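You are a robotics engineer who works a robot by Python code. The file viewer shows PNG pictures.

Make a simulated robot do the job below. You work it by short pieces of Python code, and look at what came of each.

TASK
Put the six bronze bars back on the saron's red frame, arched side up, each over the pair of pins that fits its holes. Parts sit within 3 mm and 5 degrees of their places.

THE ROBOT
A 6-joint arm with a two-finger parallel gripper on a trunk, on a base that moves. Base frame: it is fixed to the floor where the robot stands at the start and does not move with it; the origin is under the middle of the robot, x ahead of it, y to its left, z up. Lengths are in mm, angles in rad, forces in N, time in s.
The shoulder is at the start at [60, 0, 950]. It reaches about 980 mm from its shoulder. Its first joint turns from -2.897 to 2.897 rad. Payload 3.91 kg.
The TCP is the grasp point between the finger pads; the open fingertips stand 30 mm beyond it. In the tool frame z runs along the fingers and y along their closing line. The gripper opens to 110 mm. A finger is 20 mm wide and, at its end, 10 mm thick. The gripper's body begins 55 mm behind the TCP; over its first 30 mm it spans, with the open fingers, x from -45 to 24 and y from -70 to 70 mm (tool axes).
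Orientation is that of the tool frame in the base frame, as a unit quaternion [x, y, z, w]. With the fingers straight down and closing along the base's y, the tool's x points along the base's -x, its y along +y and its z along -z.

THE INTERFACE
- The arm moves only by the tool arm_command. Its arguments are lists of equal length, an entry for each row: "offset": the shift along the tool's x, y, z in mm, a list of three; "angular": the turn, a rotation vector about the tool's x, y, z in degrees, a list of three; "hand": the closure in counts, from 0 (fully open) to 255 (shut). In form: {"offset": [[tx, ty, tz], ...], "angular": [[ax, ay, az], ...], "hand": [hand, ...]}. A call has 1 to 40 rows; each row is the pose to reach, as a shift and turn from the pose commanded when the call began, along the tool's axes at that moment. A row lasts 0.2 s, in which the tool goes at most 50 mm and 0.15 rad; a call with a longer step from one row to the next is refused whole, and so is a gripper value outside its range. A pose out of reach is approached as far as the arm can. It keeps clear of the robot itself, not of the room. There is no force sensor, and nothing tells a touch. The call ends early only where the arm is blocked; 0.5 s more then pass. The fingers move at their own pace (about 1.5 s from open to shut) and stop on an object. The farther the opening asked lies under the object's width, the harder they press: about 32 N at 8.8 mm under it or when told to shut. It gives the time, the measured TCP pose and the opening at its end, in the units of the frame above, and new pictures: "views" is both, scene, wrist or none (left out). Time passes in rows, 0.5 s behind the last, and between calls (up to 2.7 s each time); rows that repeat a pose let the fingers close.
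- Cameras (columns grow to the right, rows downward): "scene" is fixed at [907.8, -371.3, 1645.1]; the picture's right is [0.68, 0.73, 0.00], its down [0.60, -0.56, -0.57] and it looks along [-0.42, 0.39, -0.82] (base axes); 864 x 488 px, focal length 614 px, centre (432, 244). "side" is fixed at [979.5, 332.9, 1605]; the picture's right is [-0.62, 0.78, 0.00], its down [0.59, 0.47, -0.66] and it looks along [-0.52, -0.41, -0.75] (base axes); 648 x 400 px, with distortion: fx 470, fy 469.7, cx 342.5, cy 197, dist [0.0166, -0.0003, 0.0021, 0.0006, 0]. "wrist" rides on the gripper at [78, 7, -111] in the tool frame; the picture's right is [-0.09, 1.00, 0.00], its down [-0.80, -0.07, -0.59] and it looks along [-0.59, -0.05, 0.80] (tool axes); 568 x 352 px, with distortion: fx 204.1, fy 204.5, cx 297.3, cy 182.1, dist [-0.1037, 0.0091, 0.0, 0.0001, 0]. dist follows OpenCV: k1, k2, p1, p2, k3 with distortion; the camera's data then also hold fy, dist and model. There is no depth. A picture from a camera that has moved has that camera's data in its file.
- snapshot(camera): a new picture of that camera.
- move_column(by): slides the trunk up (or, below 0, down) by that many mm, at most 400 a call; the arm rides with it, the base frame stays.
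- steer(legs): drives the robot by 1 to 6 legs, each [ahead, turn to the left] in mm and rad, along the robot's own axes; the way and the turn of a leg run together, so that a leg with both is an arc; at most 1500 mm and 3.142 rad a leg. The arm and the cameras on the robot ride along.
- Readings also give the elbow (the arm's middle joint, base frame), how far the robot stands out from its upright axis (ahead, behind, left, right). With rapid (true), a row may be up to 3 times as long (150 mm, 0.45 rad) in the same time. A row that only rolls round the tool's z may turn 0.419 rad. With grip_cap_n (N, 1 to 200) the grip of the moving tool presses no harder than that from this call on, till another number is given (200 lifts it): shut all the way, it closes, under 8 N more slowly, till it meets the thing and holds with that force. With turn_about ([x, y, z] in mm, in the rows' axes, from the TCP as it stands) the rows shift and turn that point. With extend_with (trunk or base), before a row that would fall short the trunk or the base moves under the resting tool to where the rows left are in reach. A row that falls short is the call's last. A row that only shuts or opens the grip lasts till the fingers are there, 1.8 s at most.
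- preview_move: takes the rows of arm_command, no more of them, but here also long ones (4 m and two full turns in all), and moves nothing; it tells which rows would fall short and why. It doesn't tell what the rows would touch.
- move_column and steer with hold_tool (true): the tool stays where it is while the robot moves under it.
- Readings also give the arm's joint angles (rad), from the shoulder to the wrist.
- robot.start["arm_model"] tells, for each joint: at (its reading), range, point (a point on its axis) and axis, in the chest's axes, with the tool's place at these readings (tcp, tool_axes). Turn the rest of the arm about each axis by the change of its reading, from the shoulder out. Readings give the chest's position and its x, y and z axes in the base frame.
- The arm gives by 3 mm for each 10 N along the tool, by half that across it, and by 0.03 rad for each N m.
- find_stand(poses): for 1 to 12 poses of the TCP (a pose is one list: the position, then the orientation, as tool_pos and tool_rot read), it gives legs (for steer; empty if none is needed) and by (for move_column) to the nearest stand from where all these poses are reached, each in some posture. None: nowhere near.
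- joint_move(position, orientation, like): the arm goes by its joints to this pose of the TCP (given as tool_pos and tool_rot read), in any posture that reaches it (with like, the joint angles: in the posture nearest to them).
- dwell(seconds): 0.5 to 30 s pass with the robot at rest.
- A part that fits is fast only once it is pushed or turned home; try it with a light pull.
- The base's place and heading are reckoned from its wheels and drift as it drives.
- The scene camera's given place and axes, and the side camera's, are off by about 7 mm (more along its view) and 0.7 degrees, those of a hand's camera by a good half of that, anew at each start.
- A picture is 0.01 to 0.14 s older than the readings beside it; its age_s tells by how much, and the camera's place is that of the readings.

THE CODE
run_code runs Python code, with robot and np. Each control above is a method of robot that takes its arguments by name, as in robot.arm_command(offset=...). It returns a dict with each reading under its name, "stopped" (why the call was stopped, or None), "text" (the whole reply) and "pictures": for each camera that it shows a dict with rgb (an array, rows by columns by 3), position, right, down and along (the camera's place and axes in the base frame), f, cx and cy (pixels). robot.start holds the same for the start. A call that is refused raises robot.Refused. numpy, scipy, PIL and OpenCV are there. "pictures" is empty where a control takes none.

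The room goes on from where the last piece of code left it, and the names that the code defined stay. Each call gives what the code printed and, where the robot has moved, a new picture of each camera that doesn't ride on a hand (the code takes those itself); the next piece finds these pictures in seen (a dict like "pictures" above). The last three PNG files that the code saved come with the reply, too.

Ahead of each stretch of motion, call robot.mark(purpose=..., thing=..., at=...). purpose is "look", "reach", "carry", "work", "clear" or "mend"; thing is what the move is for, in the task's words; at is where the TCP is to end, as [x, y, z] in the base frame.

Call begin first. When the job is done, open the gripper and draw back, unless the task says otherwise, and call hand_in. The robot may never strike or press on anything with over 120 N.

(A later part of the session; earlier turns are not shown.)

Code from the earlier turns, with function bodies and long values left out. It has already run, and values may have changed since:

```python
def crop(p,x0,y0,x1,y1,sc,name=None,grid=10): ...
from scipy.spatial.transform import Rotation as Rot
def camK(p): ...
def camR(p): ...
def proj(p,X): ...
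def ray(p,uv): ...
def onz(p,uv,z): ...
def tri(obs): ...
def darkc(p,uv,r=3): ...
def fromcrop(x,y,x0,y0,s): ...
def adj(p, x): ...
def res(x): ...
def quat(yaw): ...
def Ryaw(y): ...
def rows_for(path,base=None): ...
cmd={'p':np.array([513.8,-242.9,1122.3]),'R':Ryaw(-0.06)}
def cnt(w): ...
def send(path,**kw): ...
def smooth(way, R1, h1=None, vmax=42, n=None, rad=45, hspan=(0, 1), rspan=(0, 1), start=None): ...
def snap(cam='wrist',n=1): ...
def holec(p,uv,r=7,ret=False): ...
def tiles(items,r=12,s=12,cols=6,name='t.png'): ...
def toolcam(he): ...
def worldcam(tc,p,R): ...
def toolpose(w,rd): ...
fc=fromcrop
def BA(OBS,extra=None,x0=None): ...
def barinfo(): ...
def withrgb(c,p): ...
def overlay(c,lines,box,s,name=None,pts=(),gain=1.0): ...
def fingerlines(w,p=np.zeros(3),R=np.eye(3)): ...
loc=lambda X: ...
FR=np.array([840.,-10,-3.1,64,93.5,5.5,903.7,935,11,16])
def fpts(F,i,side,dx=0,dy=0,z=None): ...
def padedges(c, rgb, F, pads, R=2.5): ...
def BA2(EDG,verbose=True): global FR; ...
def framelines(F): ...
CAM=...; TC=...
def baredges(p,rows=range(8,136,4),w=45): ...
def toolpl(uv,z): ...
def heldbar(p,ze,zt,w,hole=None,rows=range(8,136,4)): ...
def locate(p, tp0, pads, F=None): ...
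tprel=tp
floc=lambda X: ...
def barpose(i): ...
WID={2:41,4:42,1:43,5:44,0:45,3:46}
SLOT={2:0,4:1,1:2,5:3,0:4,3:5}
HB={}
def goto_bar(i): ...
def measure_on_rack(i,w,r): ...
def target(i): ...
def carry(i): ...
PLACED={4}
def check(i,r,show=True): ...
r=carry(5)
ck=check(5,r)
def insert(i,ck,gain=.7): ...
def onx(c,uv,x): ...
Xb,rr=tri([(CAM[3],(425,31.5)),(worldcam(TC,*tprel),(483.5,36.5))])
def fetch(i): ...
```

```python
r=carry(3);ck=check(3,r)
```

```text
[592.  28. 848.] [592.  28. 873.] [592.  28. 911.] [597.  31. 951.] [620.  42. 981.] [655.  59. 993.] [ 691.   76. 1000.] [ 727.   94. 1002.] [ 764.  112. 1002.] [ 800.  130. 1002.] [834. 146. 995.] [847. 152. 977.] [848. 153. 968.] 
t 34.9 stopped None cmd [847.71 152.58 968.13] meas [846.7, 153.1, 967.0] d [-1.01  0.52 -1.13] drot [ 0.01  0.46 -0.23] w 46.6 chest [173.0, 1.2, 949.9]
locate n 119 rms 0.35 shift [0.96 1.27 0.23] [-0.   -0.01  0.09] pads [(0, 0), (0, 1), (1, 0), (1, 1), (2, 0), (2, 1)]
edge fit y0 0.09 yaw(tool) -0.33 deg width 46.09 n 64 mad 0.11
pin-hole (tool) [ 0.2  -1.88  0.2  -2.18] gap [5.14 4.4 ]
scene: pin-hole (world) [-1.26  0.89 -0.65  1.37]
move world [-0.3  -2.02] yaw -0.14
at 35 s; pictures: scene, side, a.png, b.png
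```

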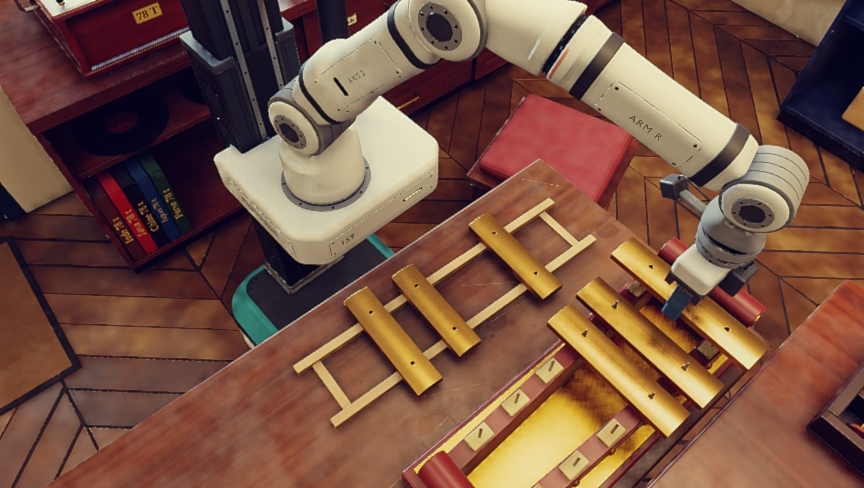

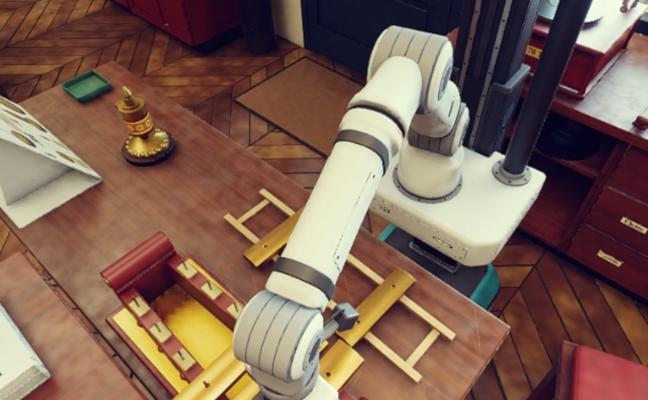

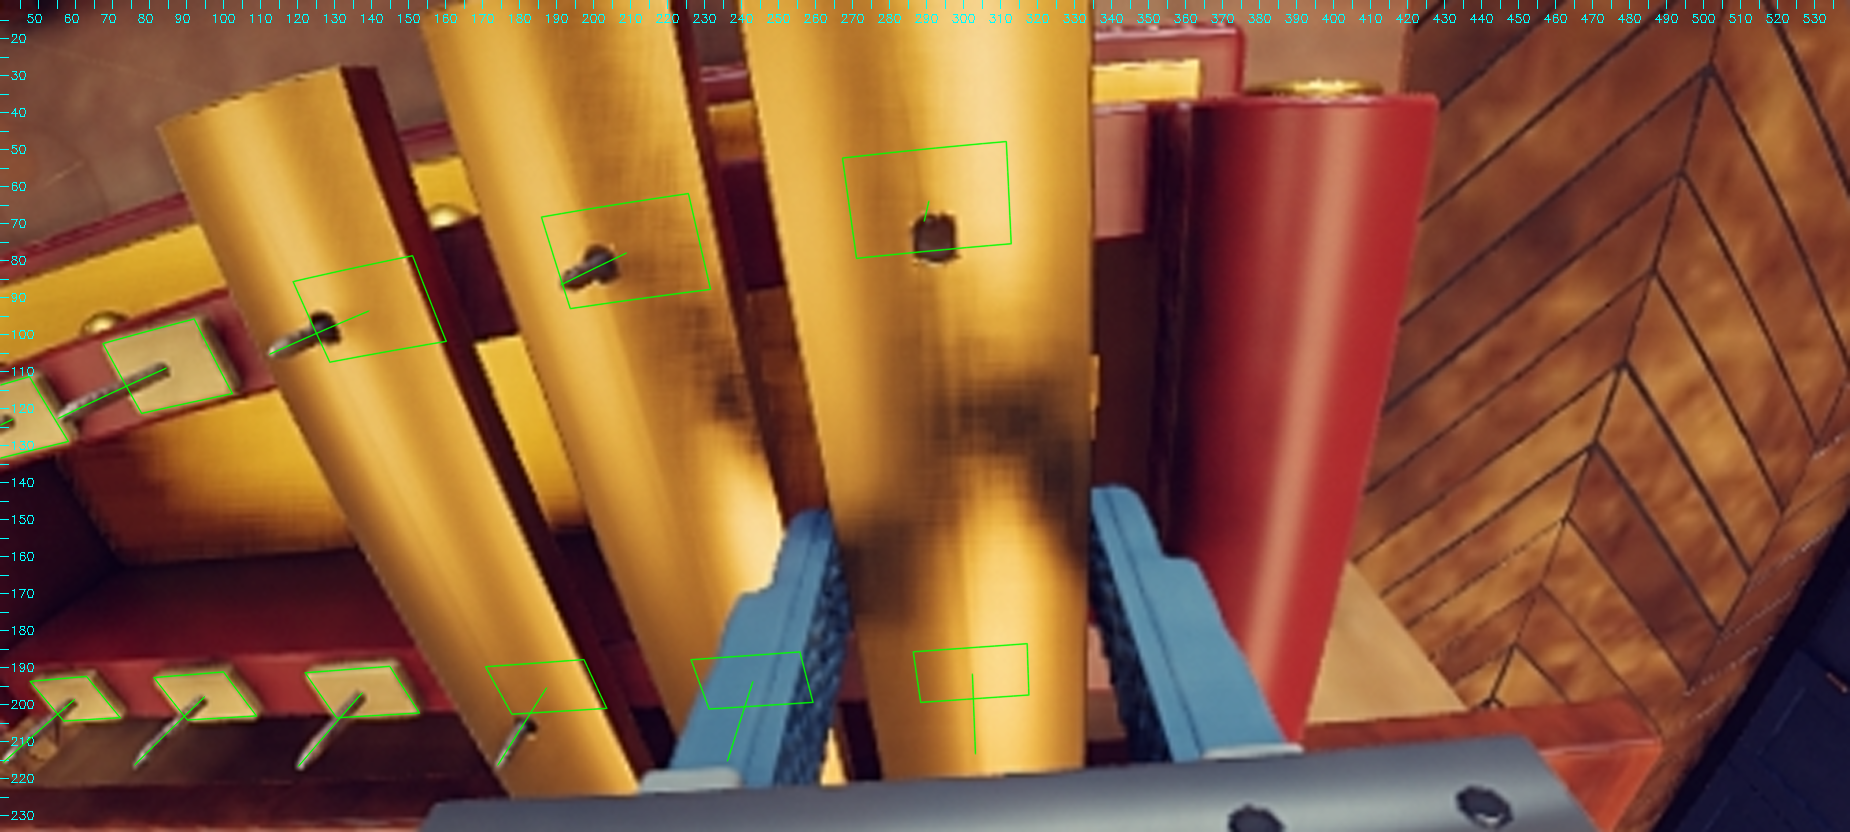

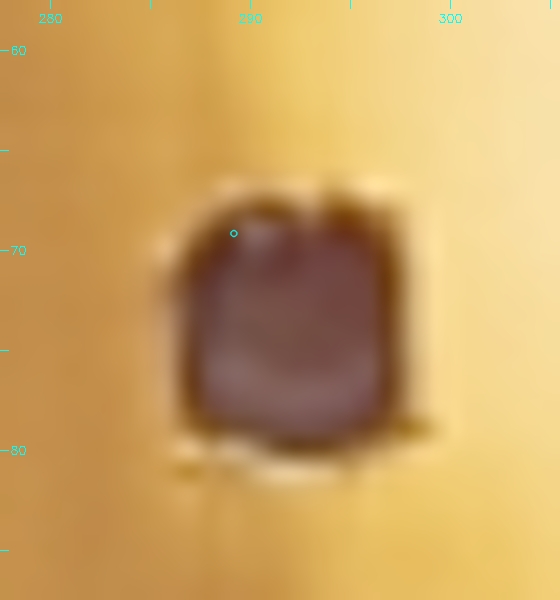

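```python
c=withrgb(worldcam(TC,*ck['tp']),ck['w'])
its=[]
for k,s_ in[(4,0),(3,0),(2,0),(3,1),(2,1),(5,0)]:
    uv=proj(c,fpts(FR,k,s_,z=FR[7]))[0];print(k,s_,uv);its.append((c,uv,(k,s_)))
tiles(its,r=14,s=20,cols=3,name='a.png')
ps=snap('scene',3);m=HB[3];_,_,(cx,cy)=target(3);tp=ck['tp']
def barlines(m,i,tp):
    _,_,(cx,cy)=target(i);L=170+10*SLOT[i];w=WID[i]
    q=lambda a,b,z:tp[0]+tp[1]@[cx+a*L/2,cy+b*w/2+a*L/2*m['e'][1],z]
    return [[q(1,1,m['ze']),q(1,-1,m['ze']),q(-1,-1,m['ze']),q(-1,1,m['ze']),q(1,1,m['ze'])],[q(1,-1,m['zb']),q(-1,-1,m['zb'])]],[q(k*.55,0,m['zt']) for k in(1,-1)]
L,Hh=barlines(m,3,tp)
overlay(withrgb(CAM['sc'],ps),L+framelines(FR),(595,225,780,385),9,'b.png',pts=Hh)
```

```text
4 0 [191.    86.33]
3 0 [112.21 105.11]
2 0 [ 55.08 122.46]
3 1 [173.92 216.14]
2 1 [120.05 216.44]
5 0 [289.17  69.15]
at 35 s; pictures: a.png, b.png
```

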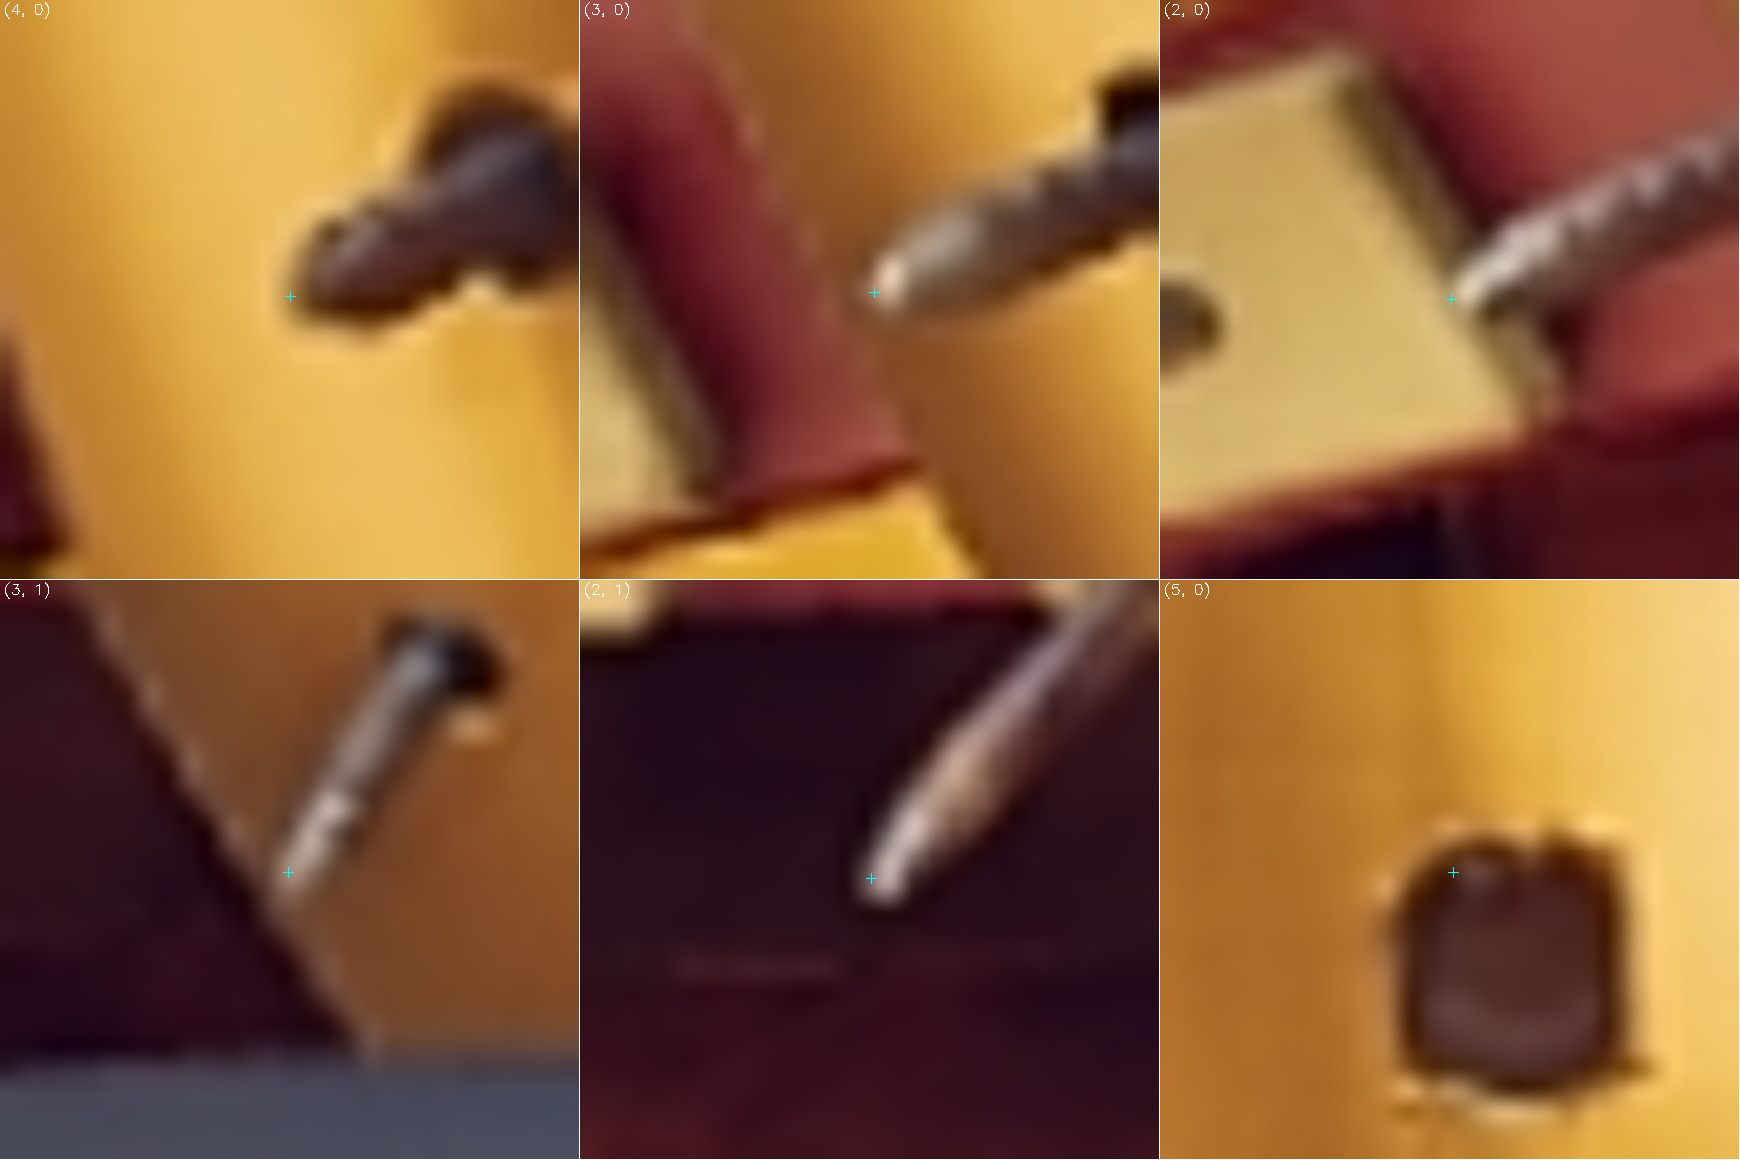

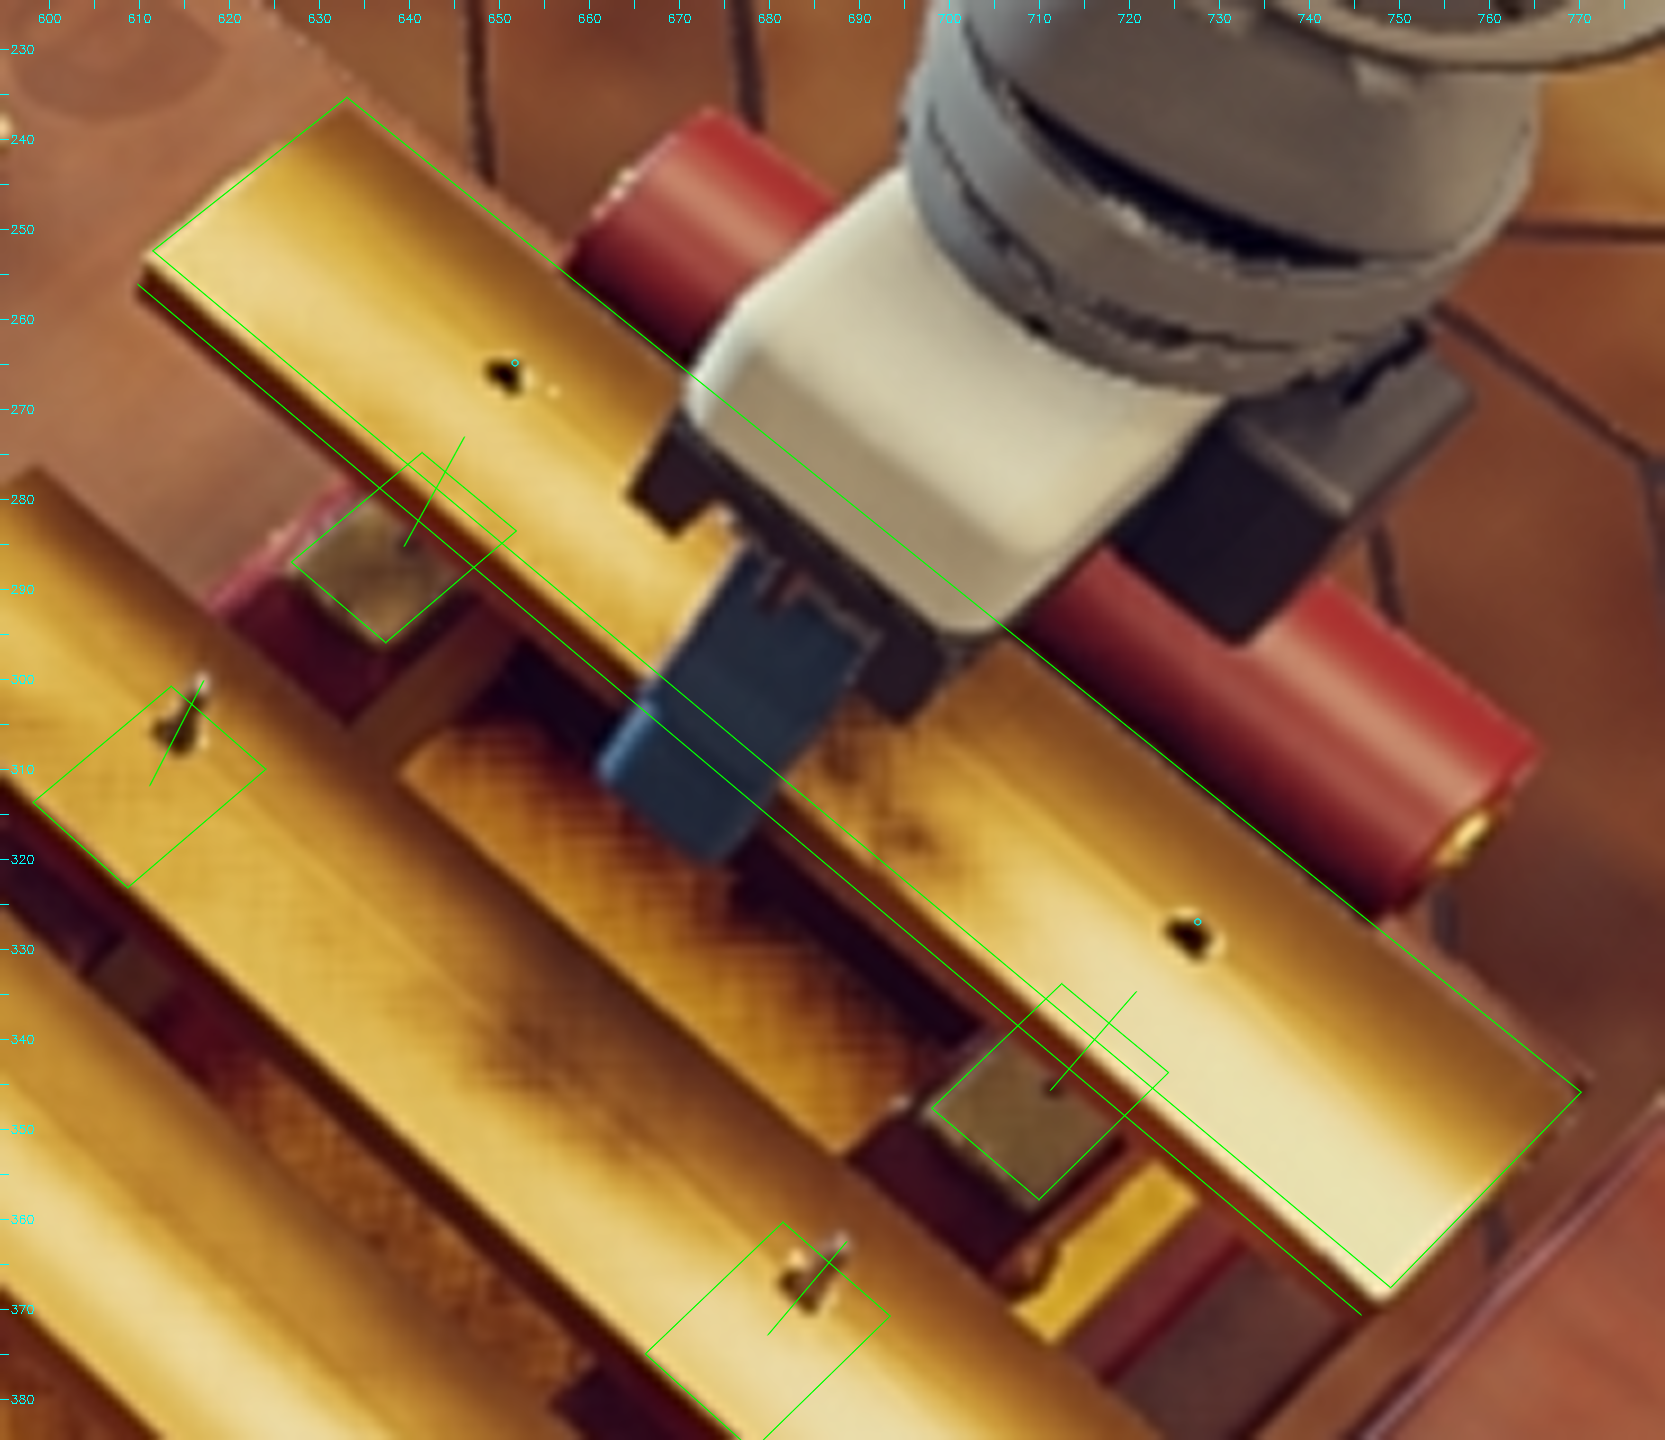

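```python
def seat(i,rows,R):
    m=HB[i];s=SLOT[i]
    r=send([(p,R,255) for p in rows]);w=snap('wrist',2)
    pads=[(k,sd_) for k in range(6) for sd_ in(0,1) if k!=s and k not in PLACED and not(sd_==1 and abs(k-s)==1)]
    tp=toolpose(w,r)
    if len(pads)>=2:
        try: tp=locate(w,tp,pads)
        except Exception as ex: print('no pads')
    e=heldbar(w,m['ze'],m['zt'],WID[i])
    left=((fpts(FR,s,0)-tp[0])@tp[1])[2]-m['zb'];print('bar bottom above pad',left)
    free=r['stopped'] is None and abs(e[2]-WID[i])<.8 and r['tool_pos'][2]-cmd['p'][2]<1.8
    return r,w,left,free
def release(i,r):
    m=HB[i]
    robot.mark(purpose='clear',thing='bronze bar',at=cmd['p'].tolist())
    r=send([(cmd['p'],cmd['R'],cnt(r['gripper_width']+6))]);PLACED.add(SLOT[i])
    w=snap('wrist',2);heldbar(w,m['ze'],m['zt'],WID[i]);return w
a=cmd['p'].copy();x,y=a[0]-.3,a[1]-1.2;g=ck['gap'];zs=a[2]-g-32.3+.6
robot.mark(purpose='carry',thing='bronze bar',at=[x,y,zs])
r,w,left,free=seat(3,[(x,y,a[2]-1.5),(x,y,a[2]-4),(x,y,a[2]-7.5),(x,y,a[2]-11.5)],cmd['R']);w_in=w
if free:
    r,w,left,free=seat(3,[(x,y,z) for z in(a[2]-17,a[2]-25,a[2]-31.5,zs+1.5,zs)],cmd['R'])
    if free and left<2.6: w=release(3,r)
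crop(w,60,0,568,240,3.6,'a.png');tiles([(w_in,(292,74),'in'),(w,(292,74),'end')],r=14,s=20,cols=2,name='b.png')
```

```text
t 36.3 stopped None cmd [847.41 151.38 956.63] meas [847.9, 151.7, 955.5] d [ 0.49  0.32 -1.13] drot [ 0.01  0.46 -0.23] w 46.6 chest [173.0, 1.2, 949.9]
locate n 119 rms 0.36 shift [0.03 1.46 0.36] [-0.02 -0.    0.03] pads [(0, 0), (0, 1), (1, 0), (1, 1), (2, 0), (2, 1)]
edge fit y0 -0.13 yaw(tool) -0.18 deg width 45.96 n 64 mad 0.16
bar bottom above pad 26.069197623672324
t 37.7 stopped None cmd [847.41 151.38 931.66] meas [846.6, 152.4, 932.2] d [-0.81  1.02  0.54] drot [ 0.12  0.11 -0.  ] w 46.6 chest [172.6, 1.1, 950.0]
locate n 103 rms 0.48 shift [0.43 1.23 0.32] [-0.    0.01  0.07] pads [(0, 1), (1, 0), (1, 1), (2, 0), (2, 1)]
edge fit y0 -0.32 yaw(tool) -0.05 deg width 45.80 n 57 mad 0.13
bar bottom above pad 2.5241559431105927
t 38.6 stopped None cmd [847.41 151.38 931.66] meas [846.3, 153.0, 932.4] d [-1.11  1.62  0.74] drot [ 0.12  0.11 -0.  ] w 52.8 chest [172.3, 0.2, 949.6]
edge fit y0 -0.43 yaw(tool) -0.03 deg width 46.20 n 57 mad 0.13
at 39 s; pictures: scene, side, a.png, b.png
```

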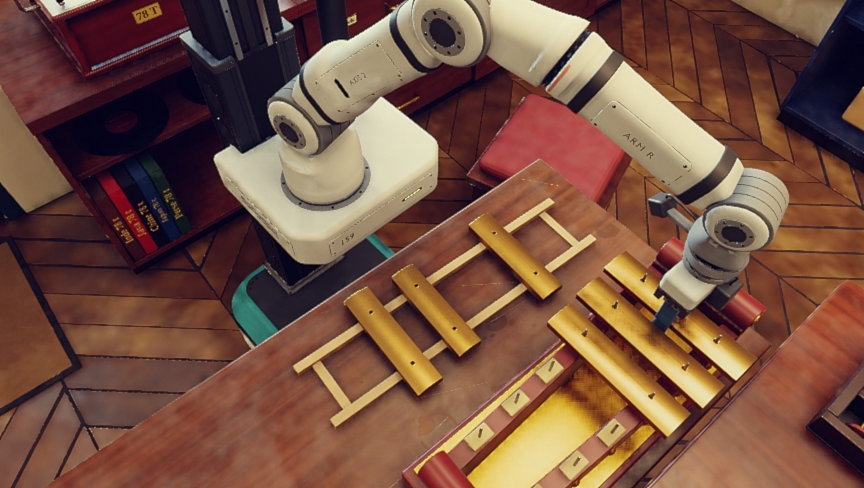

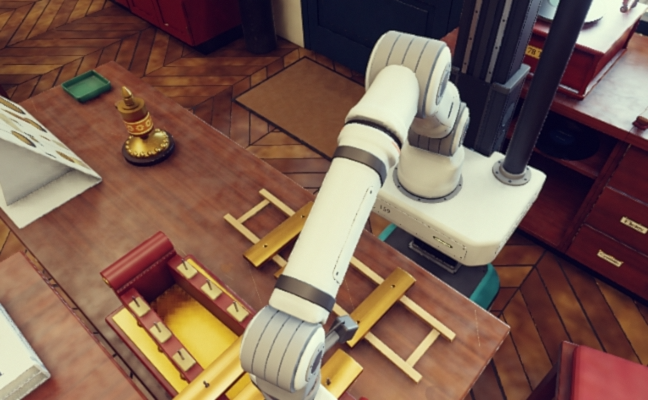

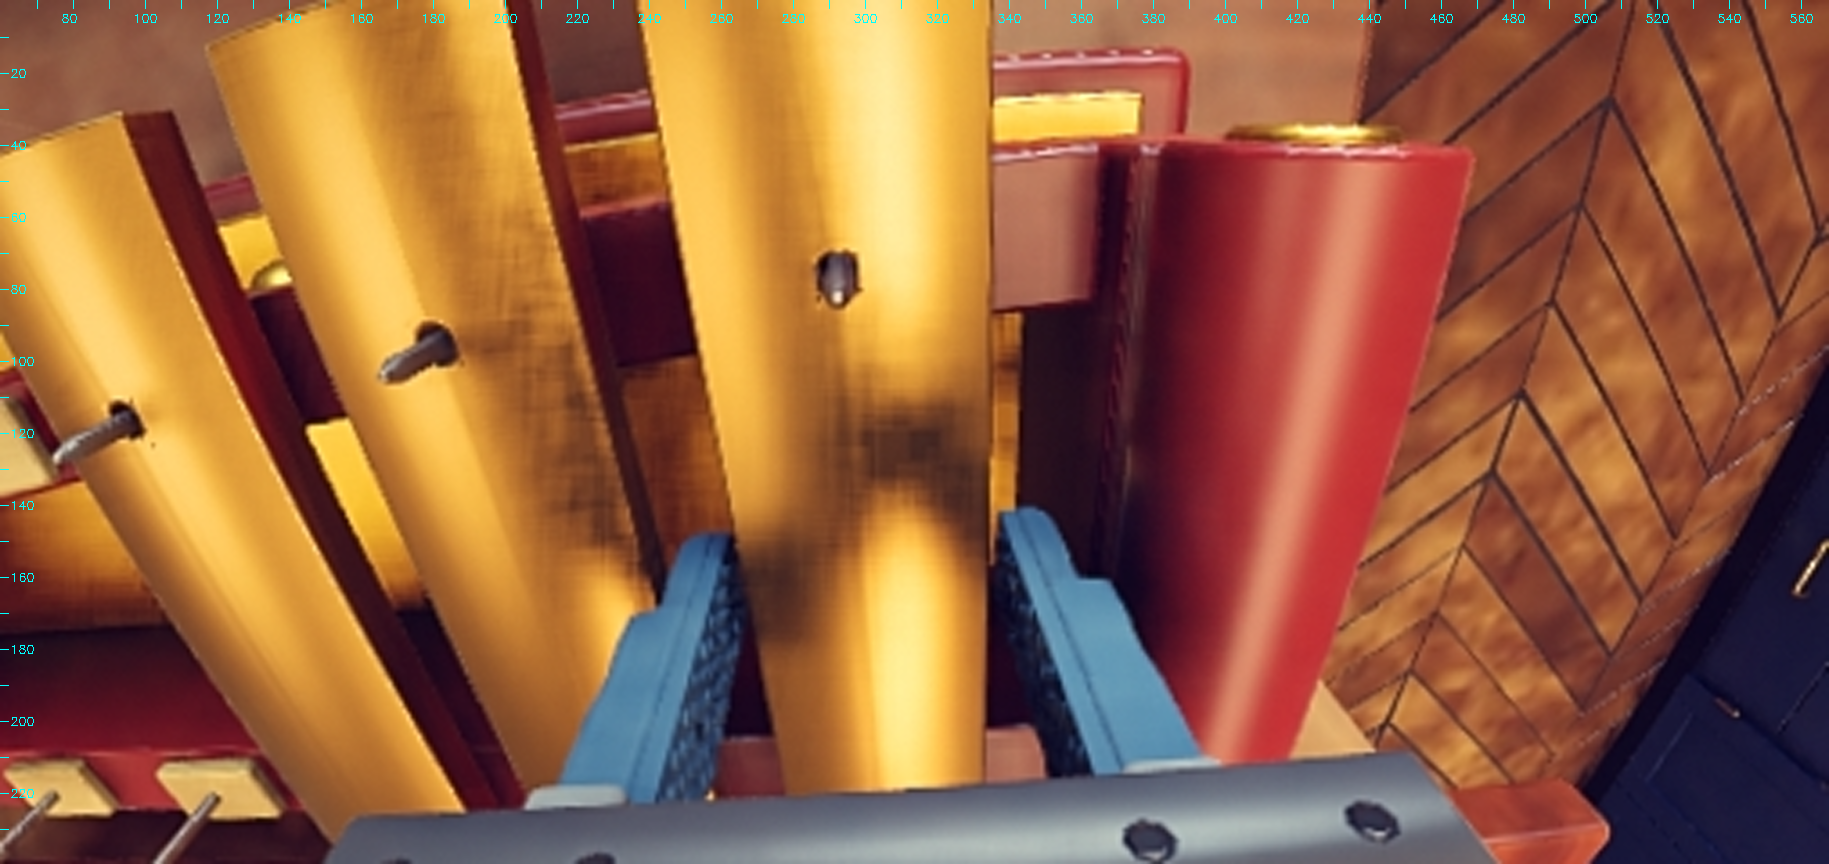

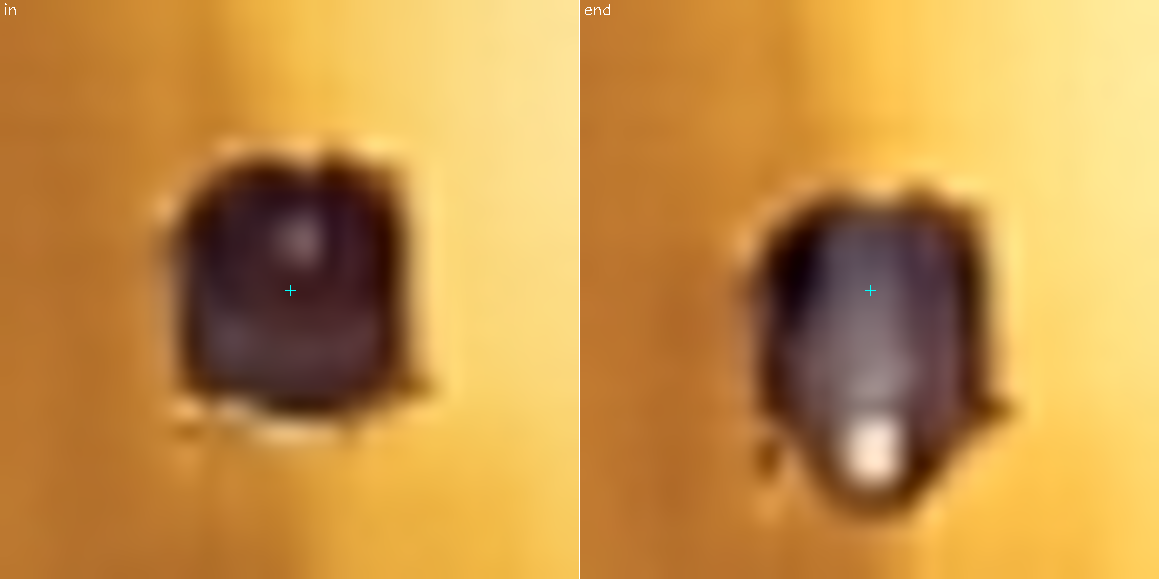

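```python
if fetch(4):
    r=carry(4);ck=check(4,r)
```

```text
[847. 151. 941.] [847. 151. 964.] [828. 148. 994.] [791. 142. 997.] [753. 136. 995.] [714. 130. 993.] [677. 123. 988.] [643. 118. 970.] [617. 113. 942.] [602. 111. 906.] [599. 110. 870.] [599. 110. 848.] [599. 110. 839.] 
t 41.6 stopped None cmd [599.02 110.31 838.8 ] meas [599.3, 111.4, 839.1] d [0.28 1.09 0.3 ] drot [0.12 0.11 0.16] w 61.8 chest [172.1, 0.2, 949.6]
edge fit y0 -0.45 yaw(tool) 0.16 deg width 42.57 n 58 mad 0.10
edge fit y0 -0.40 yaw(tool) 0.16 deg width 42.00 n 58 mad 0.09
hole in tool [48.98 -0.15  7.74] axis y there -0.26836081364782194
ze 12.98445884301168 by readings 14.610475432361454 centre x -0.7809748216893908
t 42.8 stopped None cmd [599.02 110.31 838.8 ] meas [599.5, 111.4, 839.0] d [0.48 1.09 0.2 ] drot [ 0.12  0.11 -0.06] w 42.5 chest [172.1, 0.2, 949.5]
edge fit y0 -0.33 yaw(tool) -0.07 deg width 42.52 n 58 mad 0.10
edge fit y0 -0.28 yaw(tool) -0.07 deg width 42.00 n 58 mad 0.10
hole in tool [49.29 -0.25  7.75] axis y there -0.339725907653929
ze 12.995022137655951 by readings 14.48410823471886 centre x -0.47237681726478087
[599. 110. 848.] [599. 110. 871.] [599. 110. 907.] [602. 108. 947.] [621.  91. 978.] [649.  65. 991.] [679.  38. 998.] [ 709.   11. 1002.] [ 739.  -16. 1002.] [ 769.  -43. 1002.] [ 799.  -71. 1002.] [825. -94. 994.] [ 835. -103.  977.] [ 835. -103.  968.] 
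t 46.8 stopped None cmd [ 835.26 -103.39  968.27] meas [835.4, -102.5, 968.1] d [ 0.14  0.89 -0.17] drot [ 0.23 -0.01 -0.09] w 42.5 chest [173.0, -0.2, 949.5]
locate n 47 rms 0.29 shift [ 0.41 -0.59 -0.02] [-0.01 -0.01  0.09] pads [(0, 0), (2, 0)]
edge fit y0 -0.70 yaw(tool) 0.31 deg width 41.75 n 55 mad 0.14
pin-hole (tool) [ 0.94 -0.2   0.94 -0.12] gap [5.95 5.87]
scene: pin-hole (world) [-1.65  0.56 -1.05  0.07]
move world [-0.94 -0.11] yaw 0.04
at 47 s; pictures: scene, side, c.png, a.png, b.png
```

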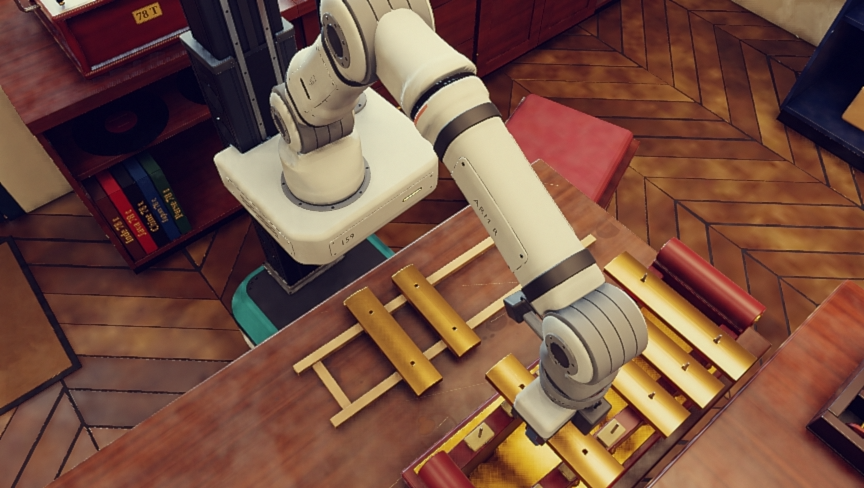

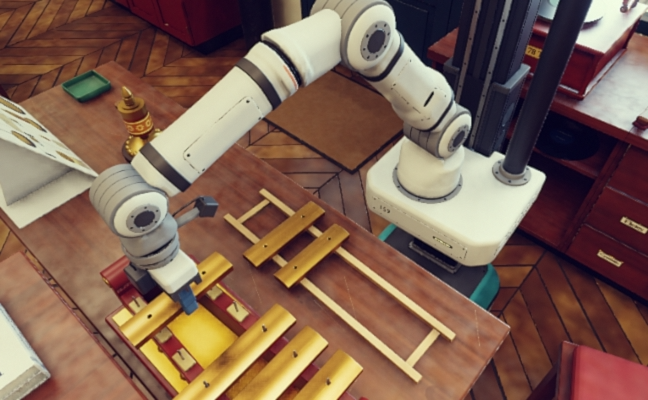

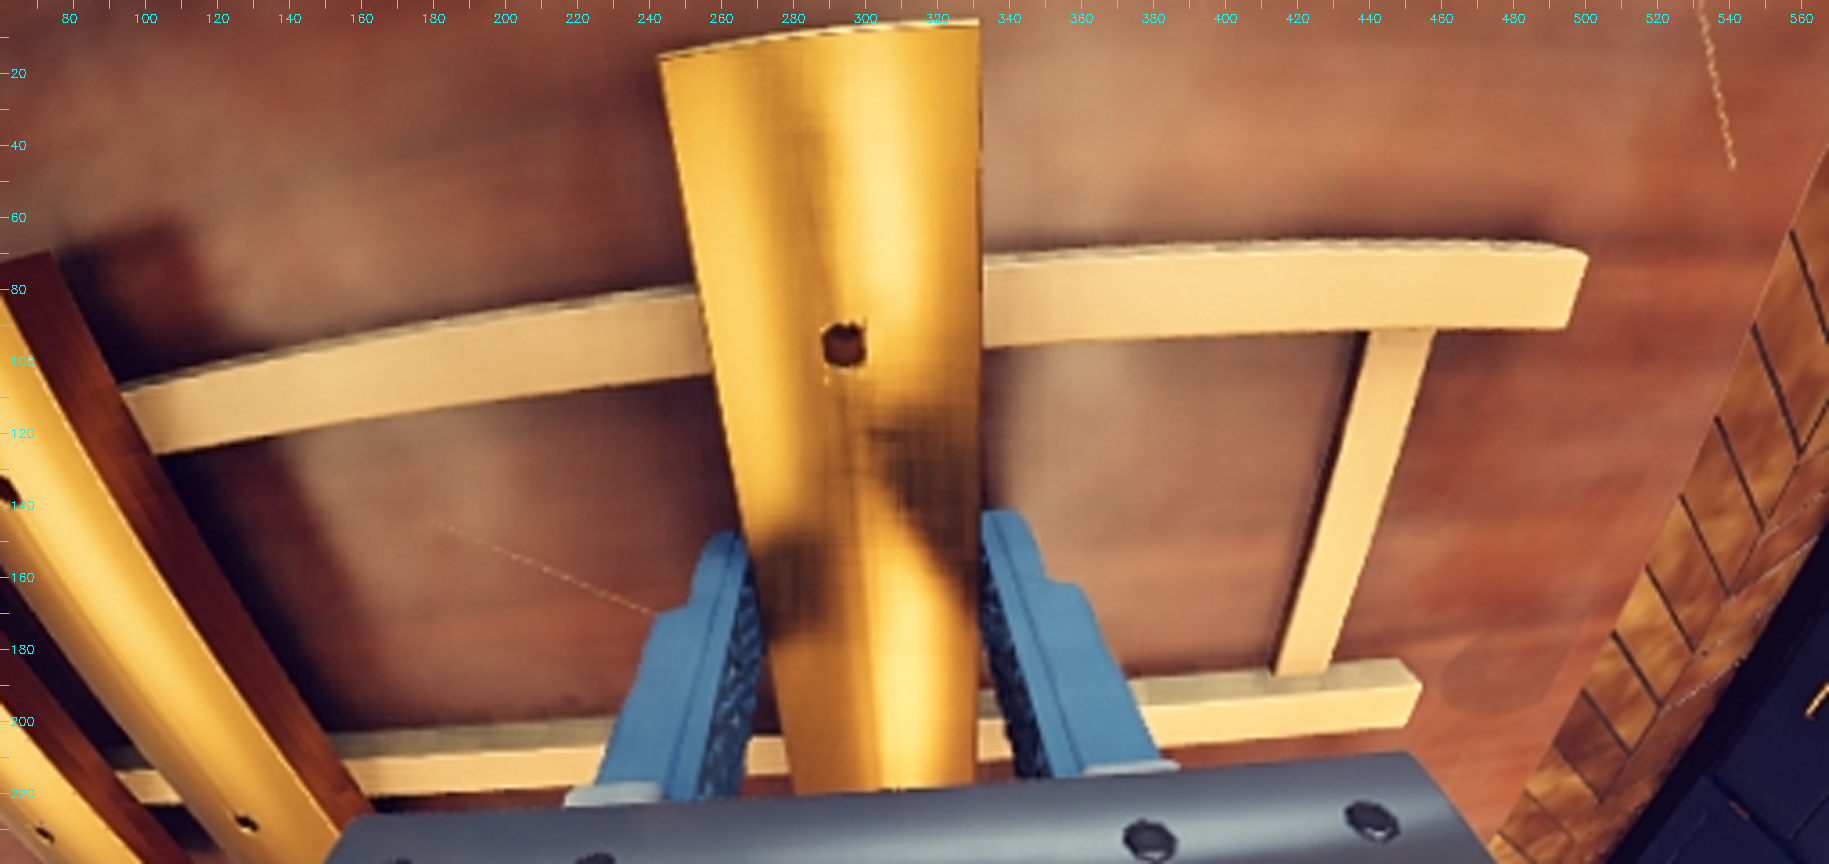

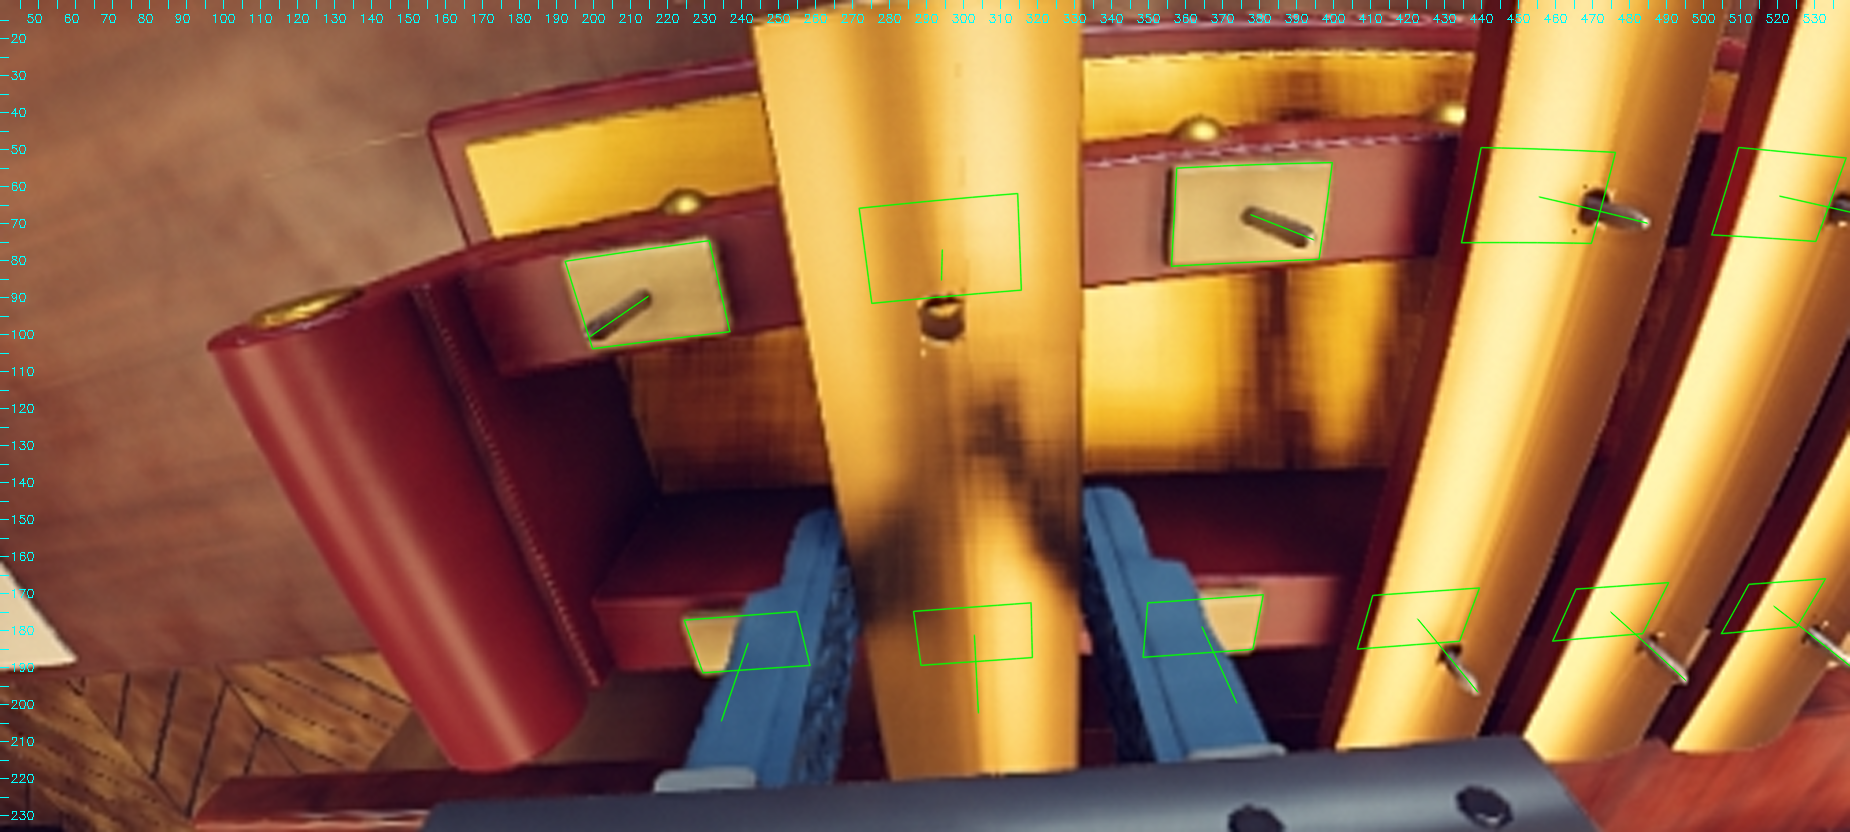

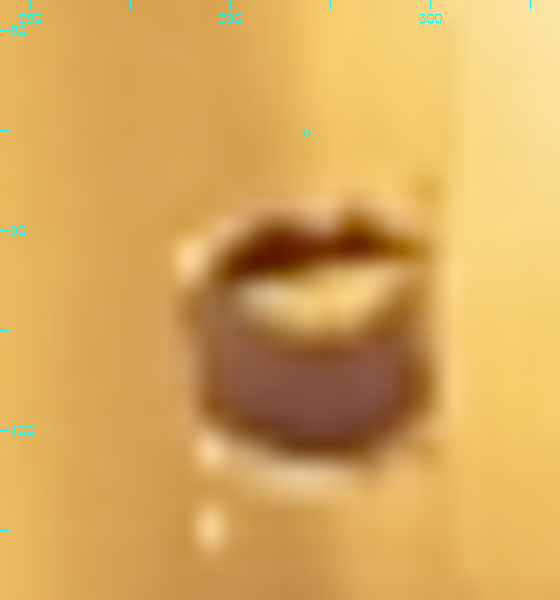

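```python
def put(i,dx,dy,dyaw=0):
    a=cmd['p'].copy();x,y=a[0]+dx,a[1]+dy;g=ck['gap']-1.3;zt=a[2]-g;zs=zt-32.3-.3
    R=Rot.from_euler('z',dyaw,degrees=True)*cmd['R']
    robot.mark(purpose='carry',thing='bronze bar',at=[x,y,zs])
    r,w,left,free=seat(i,[(x,y,z) for z in(zt+2.7,zt,zt-4,zt-10,zt-18,zt-26,zs+1.8,zs)],R)
    ok=r['stopped'] is None and left<2.8 and r['tool_pos'][2]-cmd['p'][2]<2.5
    if ok: w=release(i,r)
    crop(w,60,0,568,240,3.6,'a.png');return ok
print(put(4,-1.1,-.1))
```

```text
t 48.7 stopped None cmd [ 834.16 -103.49  931.06] meas [832.9, -104.1, 932.4] d [-1.26 -0.61  1.34] drot [ 0.11 -0.12 -0.09] w 42.5 chest [172.6, -0.1, 949.6]
locate n 44 rms 0.35 shift [ 0.73  0.24 -0.54] [-0.01 -0.01  0.1 ] pads [(0, 0), (2, 0)]
edge fit y0 -0.39 yaw(tool) 0.07 deg width 41.93 n 58 mad 0.12
bar bottom above pad 1.899366415558486
t 50.2 stopped None cmd [ 834.16 -103.49  931.06] meas [835.3, -104.0, 930.3] d [ 1.14 -0.51 -0.76] drot [ 0.11 -0.12 -0.09] w 47.7 chest [171.5, 1.3, 949.8]
edge fit y0 -0.33 yaw(tool) 0.01 deg width 42.39 n 55 mad 0.09
True
at 50 s; pictures: scene, side, a.png
```

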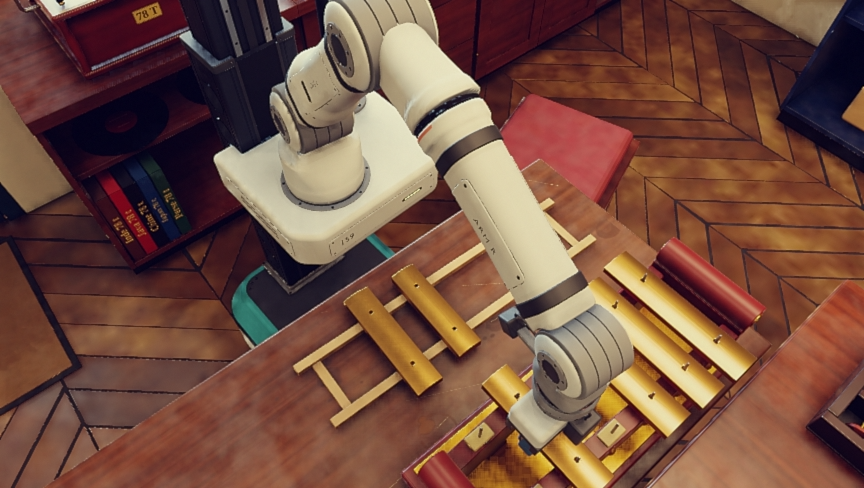

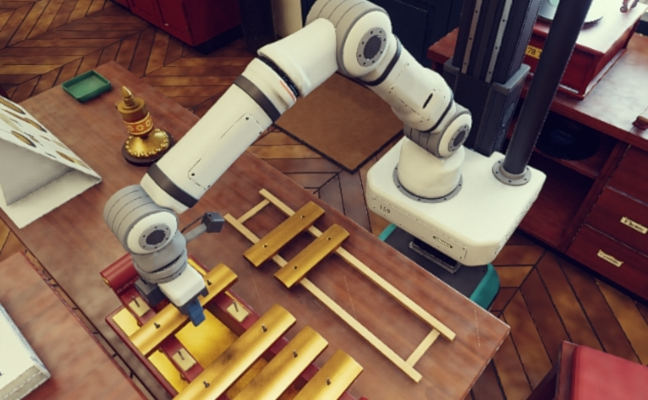

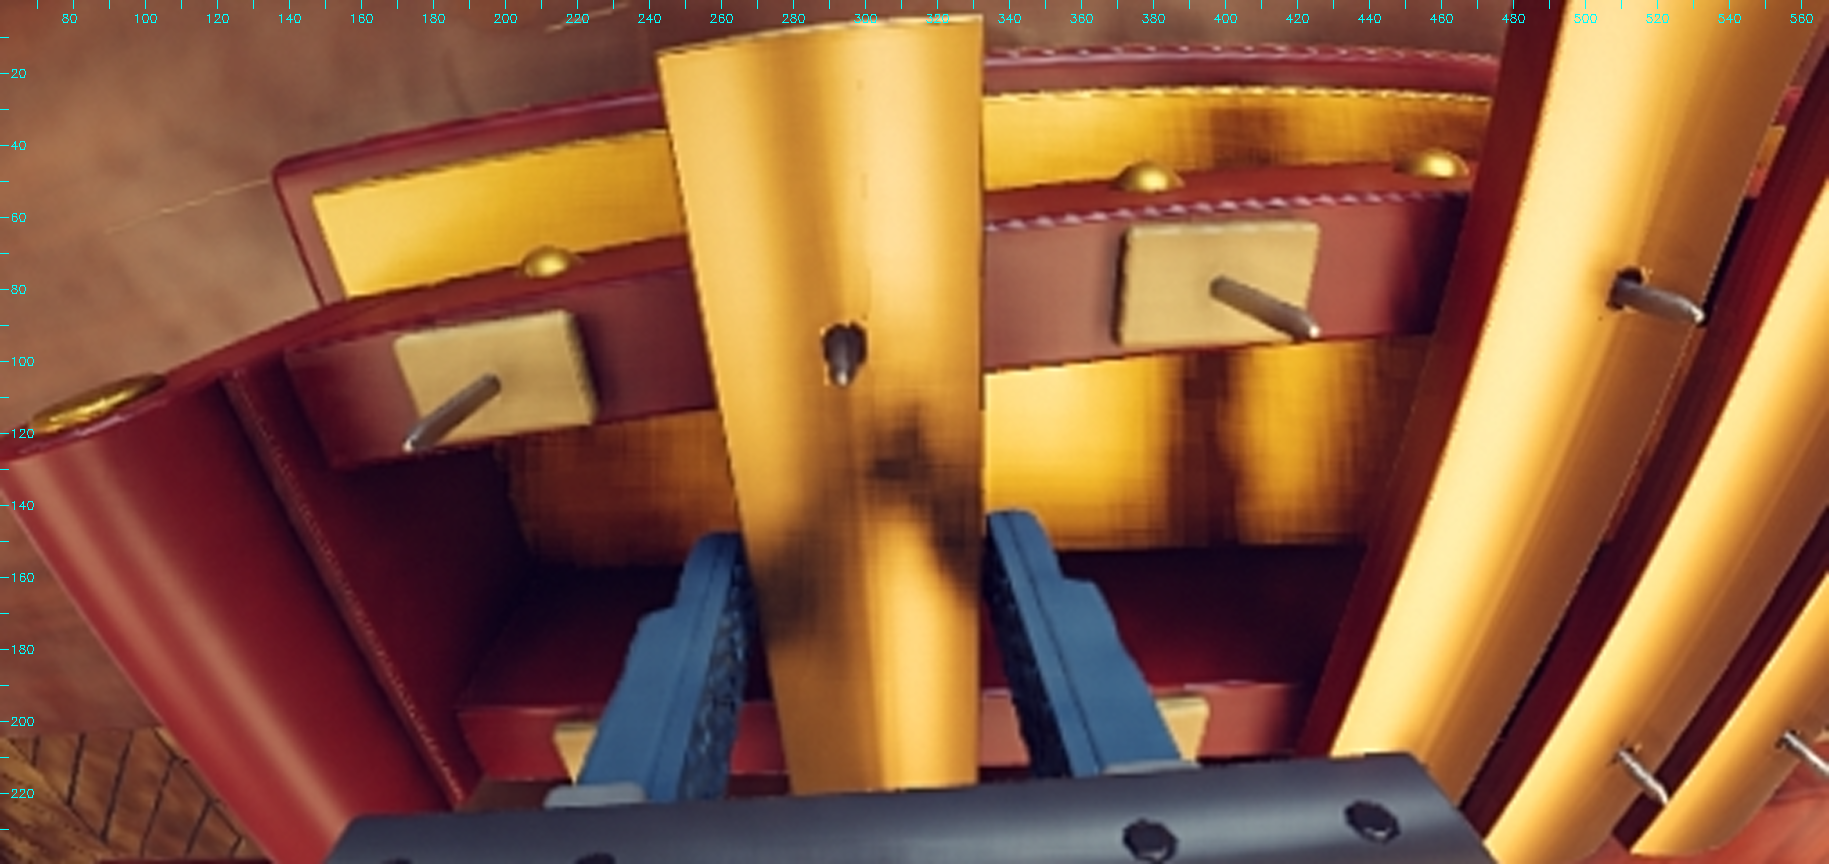

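```python
def pintiles(ck,lst,name='b.png',cols=4):
    c=withrgb(worldcam(TC,*ck['tp']),ck['w'])
    tiles([(c,proj(c,fpts(FR,k,s_,z=FR[7]))[0],(k,s_)) for k,s_ in lst],r=12,s=18,cols=cols,name=name)
if fetch(2):
    r=carry(2);ck=check(2,r);pintiles(ck,[(0,0),(1,0),(2,0),(3,0),(2,1),(3,1),(4,1),(4,0)])
```

```text
[ 834. -103.  940.] [ 834. -103.  964.] [ 816. -100.  993.] [778. -92. 997.] [740. -85. 995.] [702. -77. 993.] [664. -69. 988.] [630. -63. 970.] [604. -57. 942.] [589. -54. 907.] [586. -53. 871.] [586. -53. 848.] [586. -53. 839.] 
t 53.1 stopped None cmd [586.09 -53.36 838.8 ] meas [584.7, -53.5, 839.0] d [-1.39 -0.14  0.2 ] drot [ 0.11 -0.12 -0.06] w 60.9 chest [171.3, 1.4, 949.9]
edge fit y0 -0.86 yaw(tool) -0.22 deg width 41.71 n 56 mad 0.09
edge fit y0 -0.79 yaw(tool) -0.22 deg width 41.00 n 56 mad 0.09
hole in tool [46.17 -0.87  6.29] axis y there -0.9681821714499017
ze 10.817852223007094 by readings 12.839644539446567 centre x -0.8122822489955794
t 54.3 stopped None cmd [586.09 -53.36 838.8 ] meas [584.9, -53.7, 839.1] d [-1.19 -0.34  0.3 ] drot [ 0.11 -0.12 -0.06] w 41.8 chest [171.2, 1.4, 949.9]
edge fit y0 -0.41 yaw(tool) 0.02 deg width 41.63 n 56 mad 0.10
edge fit y0 -0.36 yaw(tool) 0.02 deg width 41.00 n 56 mad 0.09
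hole in tool [45.93 -0.22  6.62] axis y there -0.34075005107909817
ze 11.140925442260624 by readings 12.944213741377098 centre x -1.0543320466399635
[586. -53. 848.] [586. -53. 872.] [586. -53. 909.] [590. -55. 948.] [610. -65. 979.] [644. -80. 993.] [679. -96. 999.] [ 714. -113. 1002.] [ 750. -130. 1002.] [ 786. -146. 1002.] [ 818. -161.  994.] [ 831. -167.  977.] [ 831. -167.  968.] 
t 57.4 stopped None cmd [ 831.42 -167.31  967.88] meas [830.9, -168.4, 967.3] d [-0.52 -1.09 -0.58] drot [ 0.11 -0.    0.16] w 41.8 chest [171.9, 1.2, 949.8]
locate n 46 rms 0.35 shift [-0.12 -0.69 -0.11] [-0.01  0.01 -0.01] pads [(2, 0), (2, 1)]
edge fit y0 -0.43 yaw(tool) 0.24 deg width 41.15 n 55 mad 0.07
pin-hole (tool) [-0.76  1.23 -0.76  1.15] gap [4.77 4.75]
scene n/a
move world [0.81 1.15] yaw -0.05
at 57 s; pictures: scene, side, c.png, a.png, b.png
```

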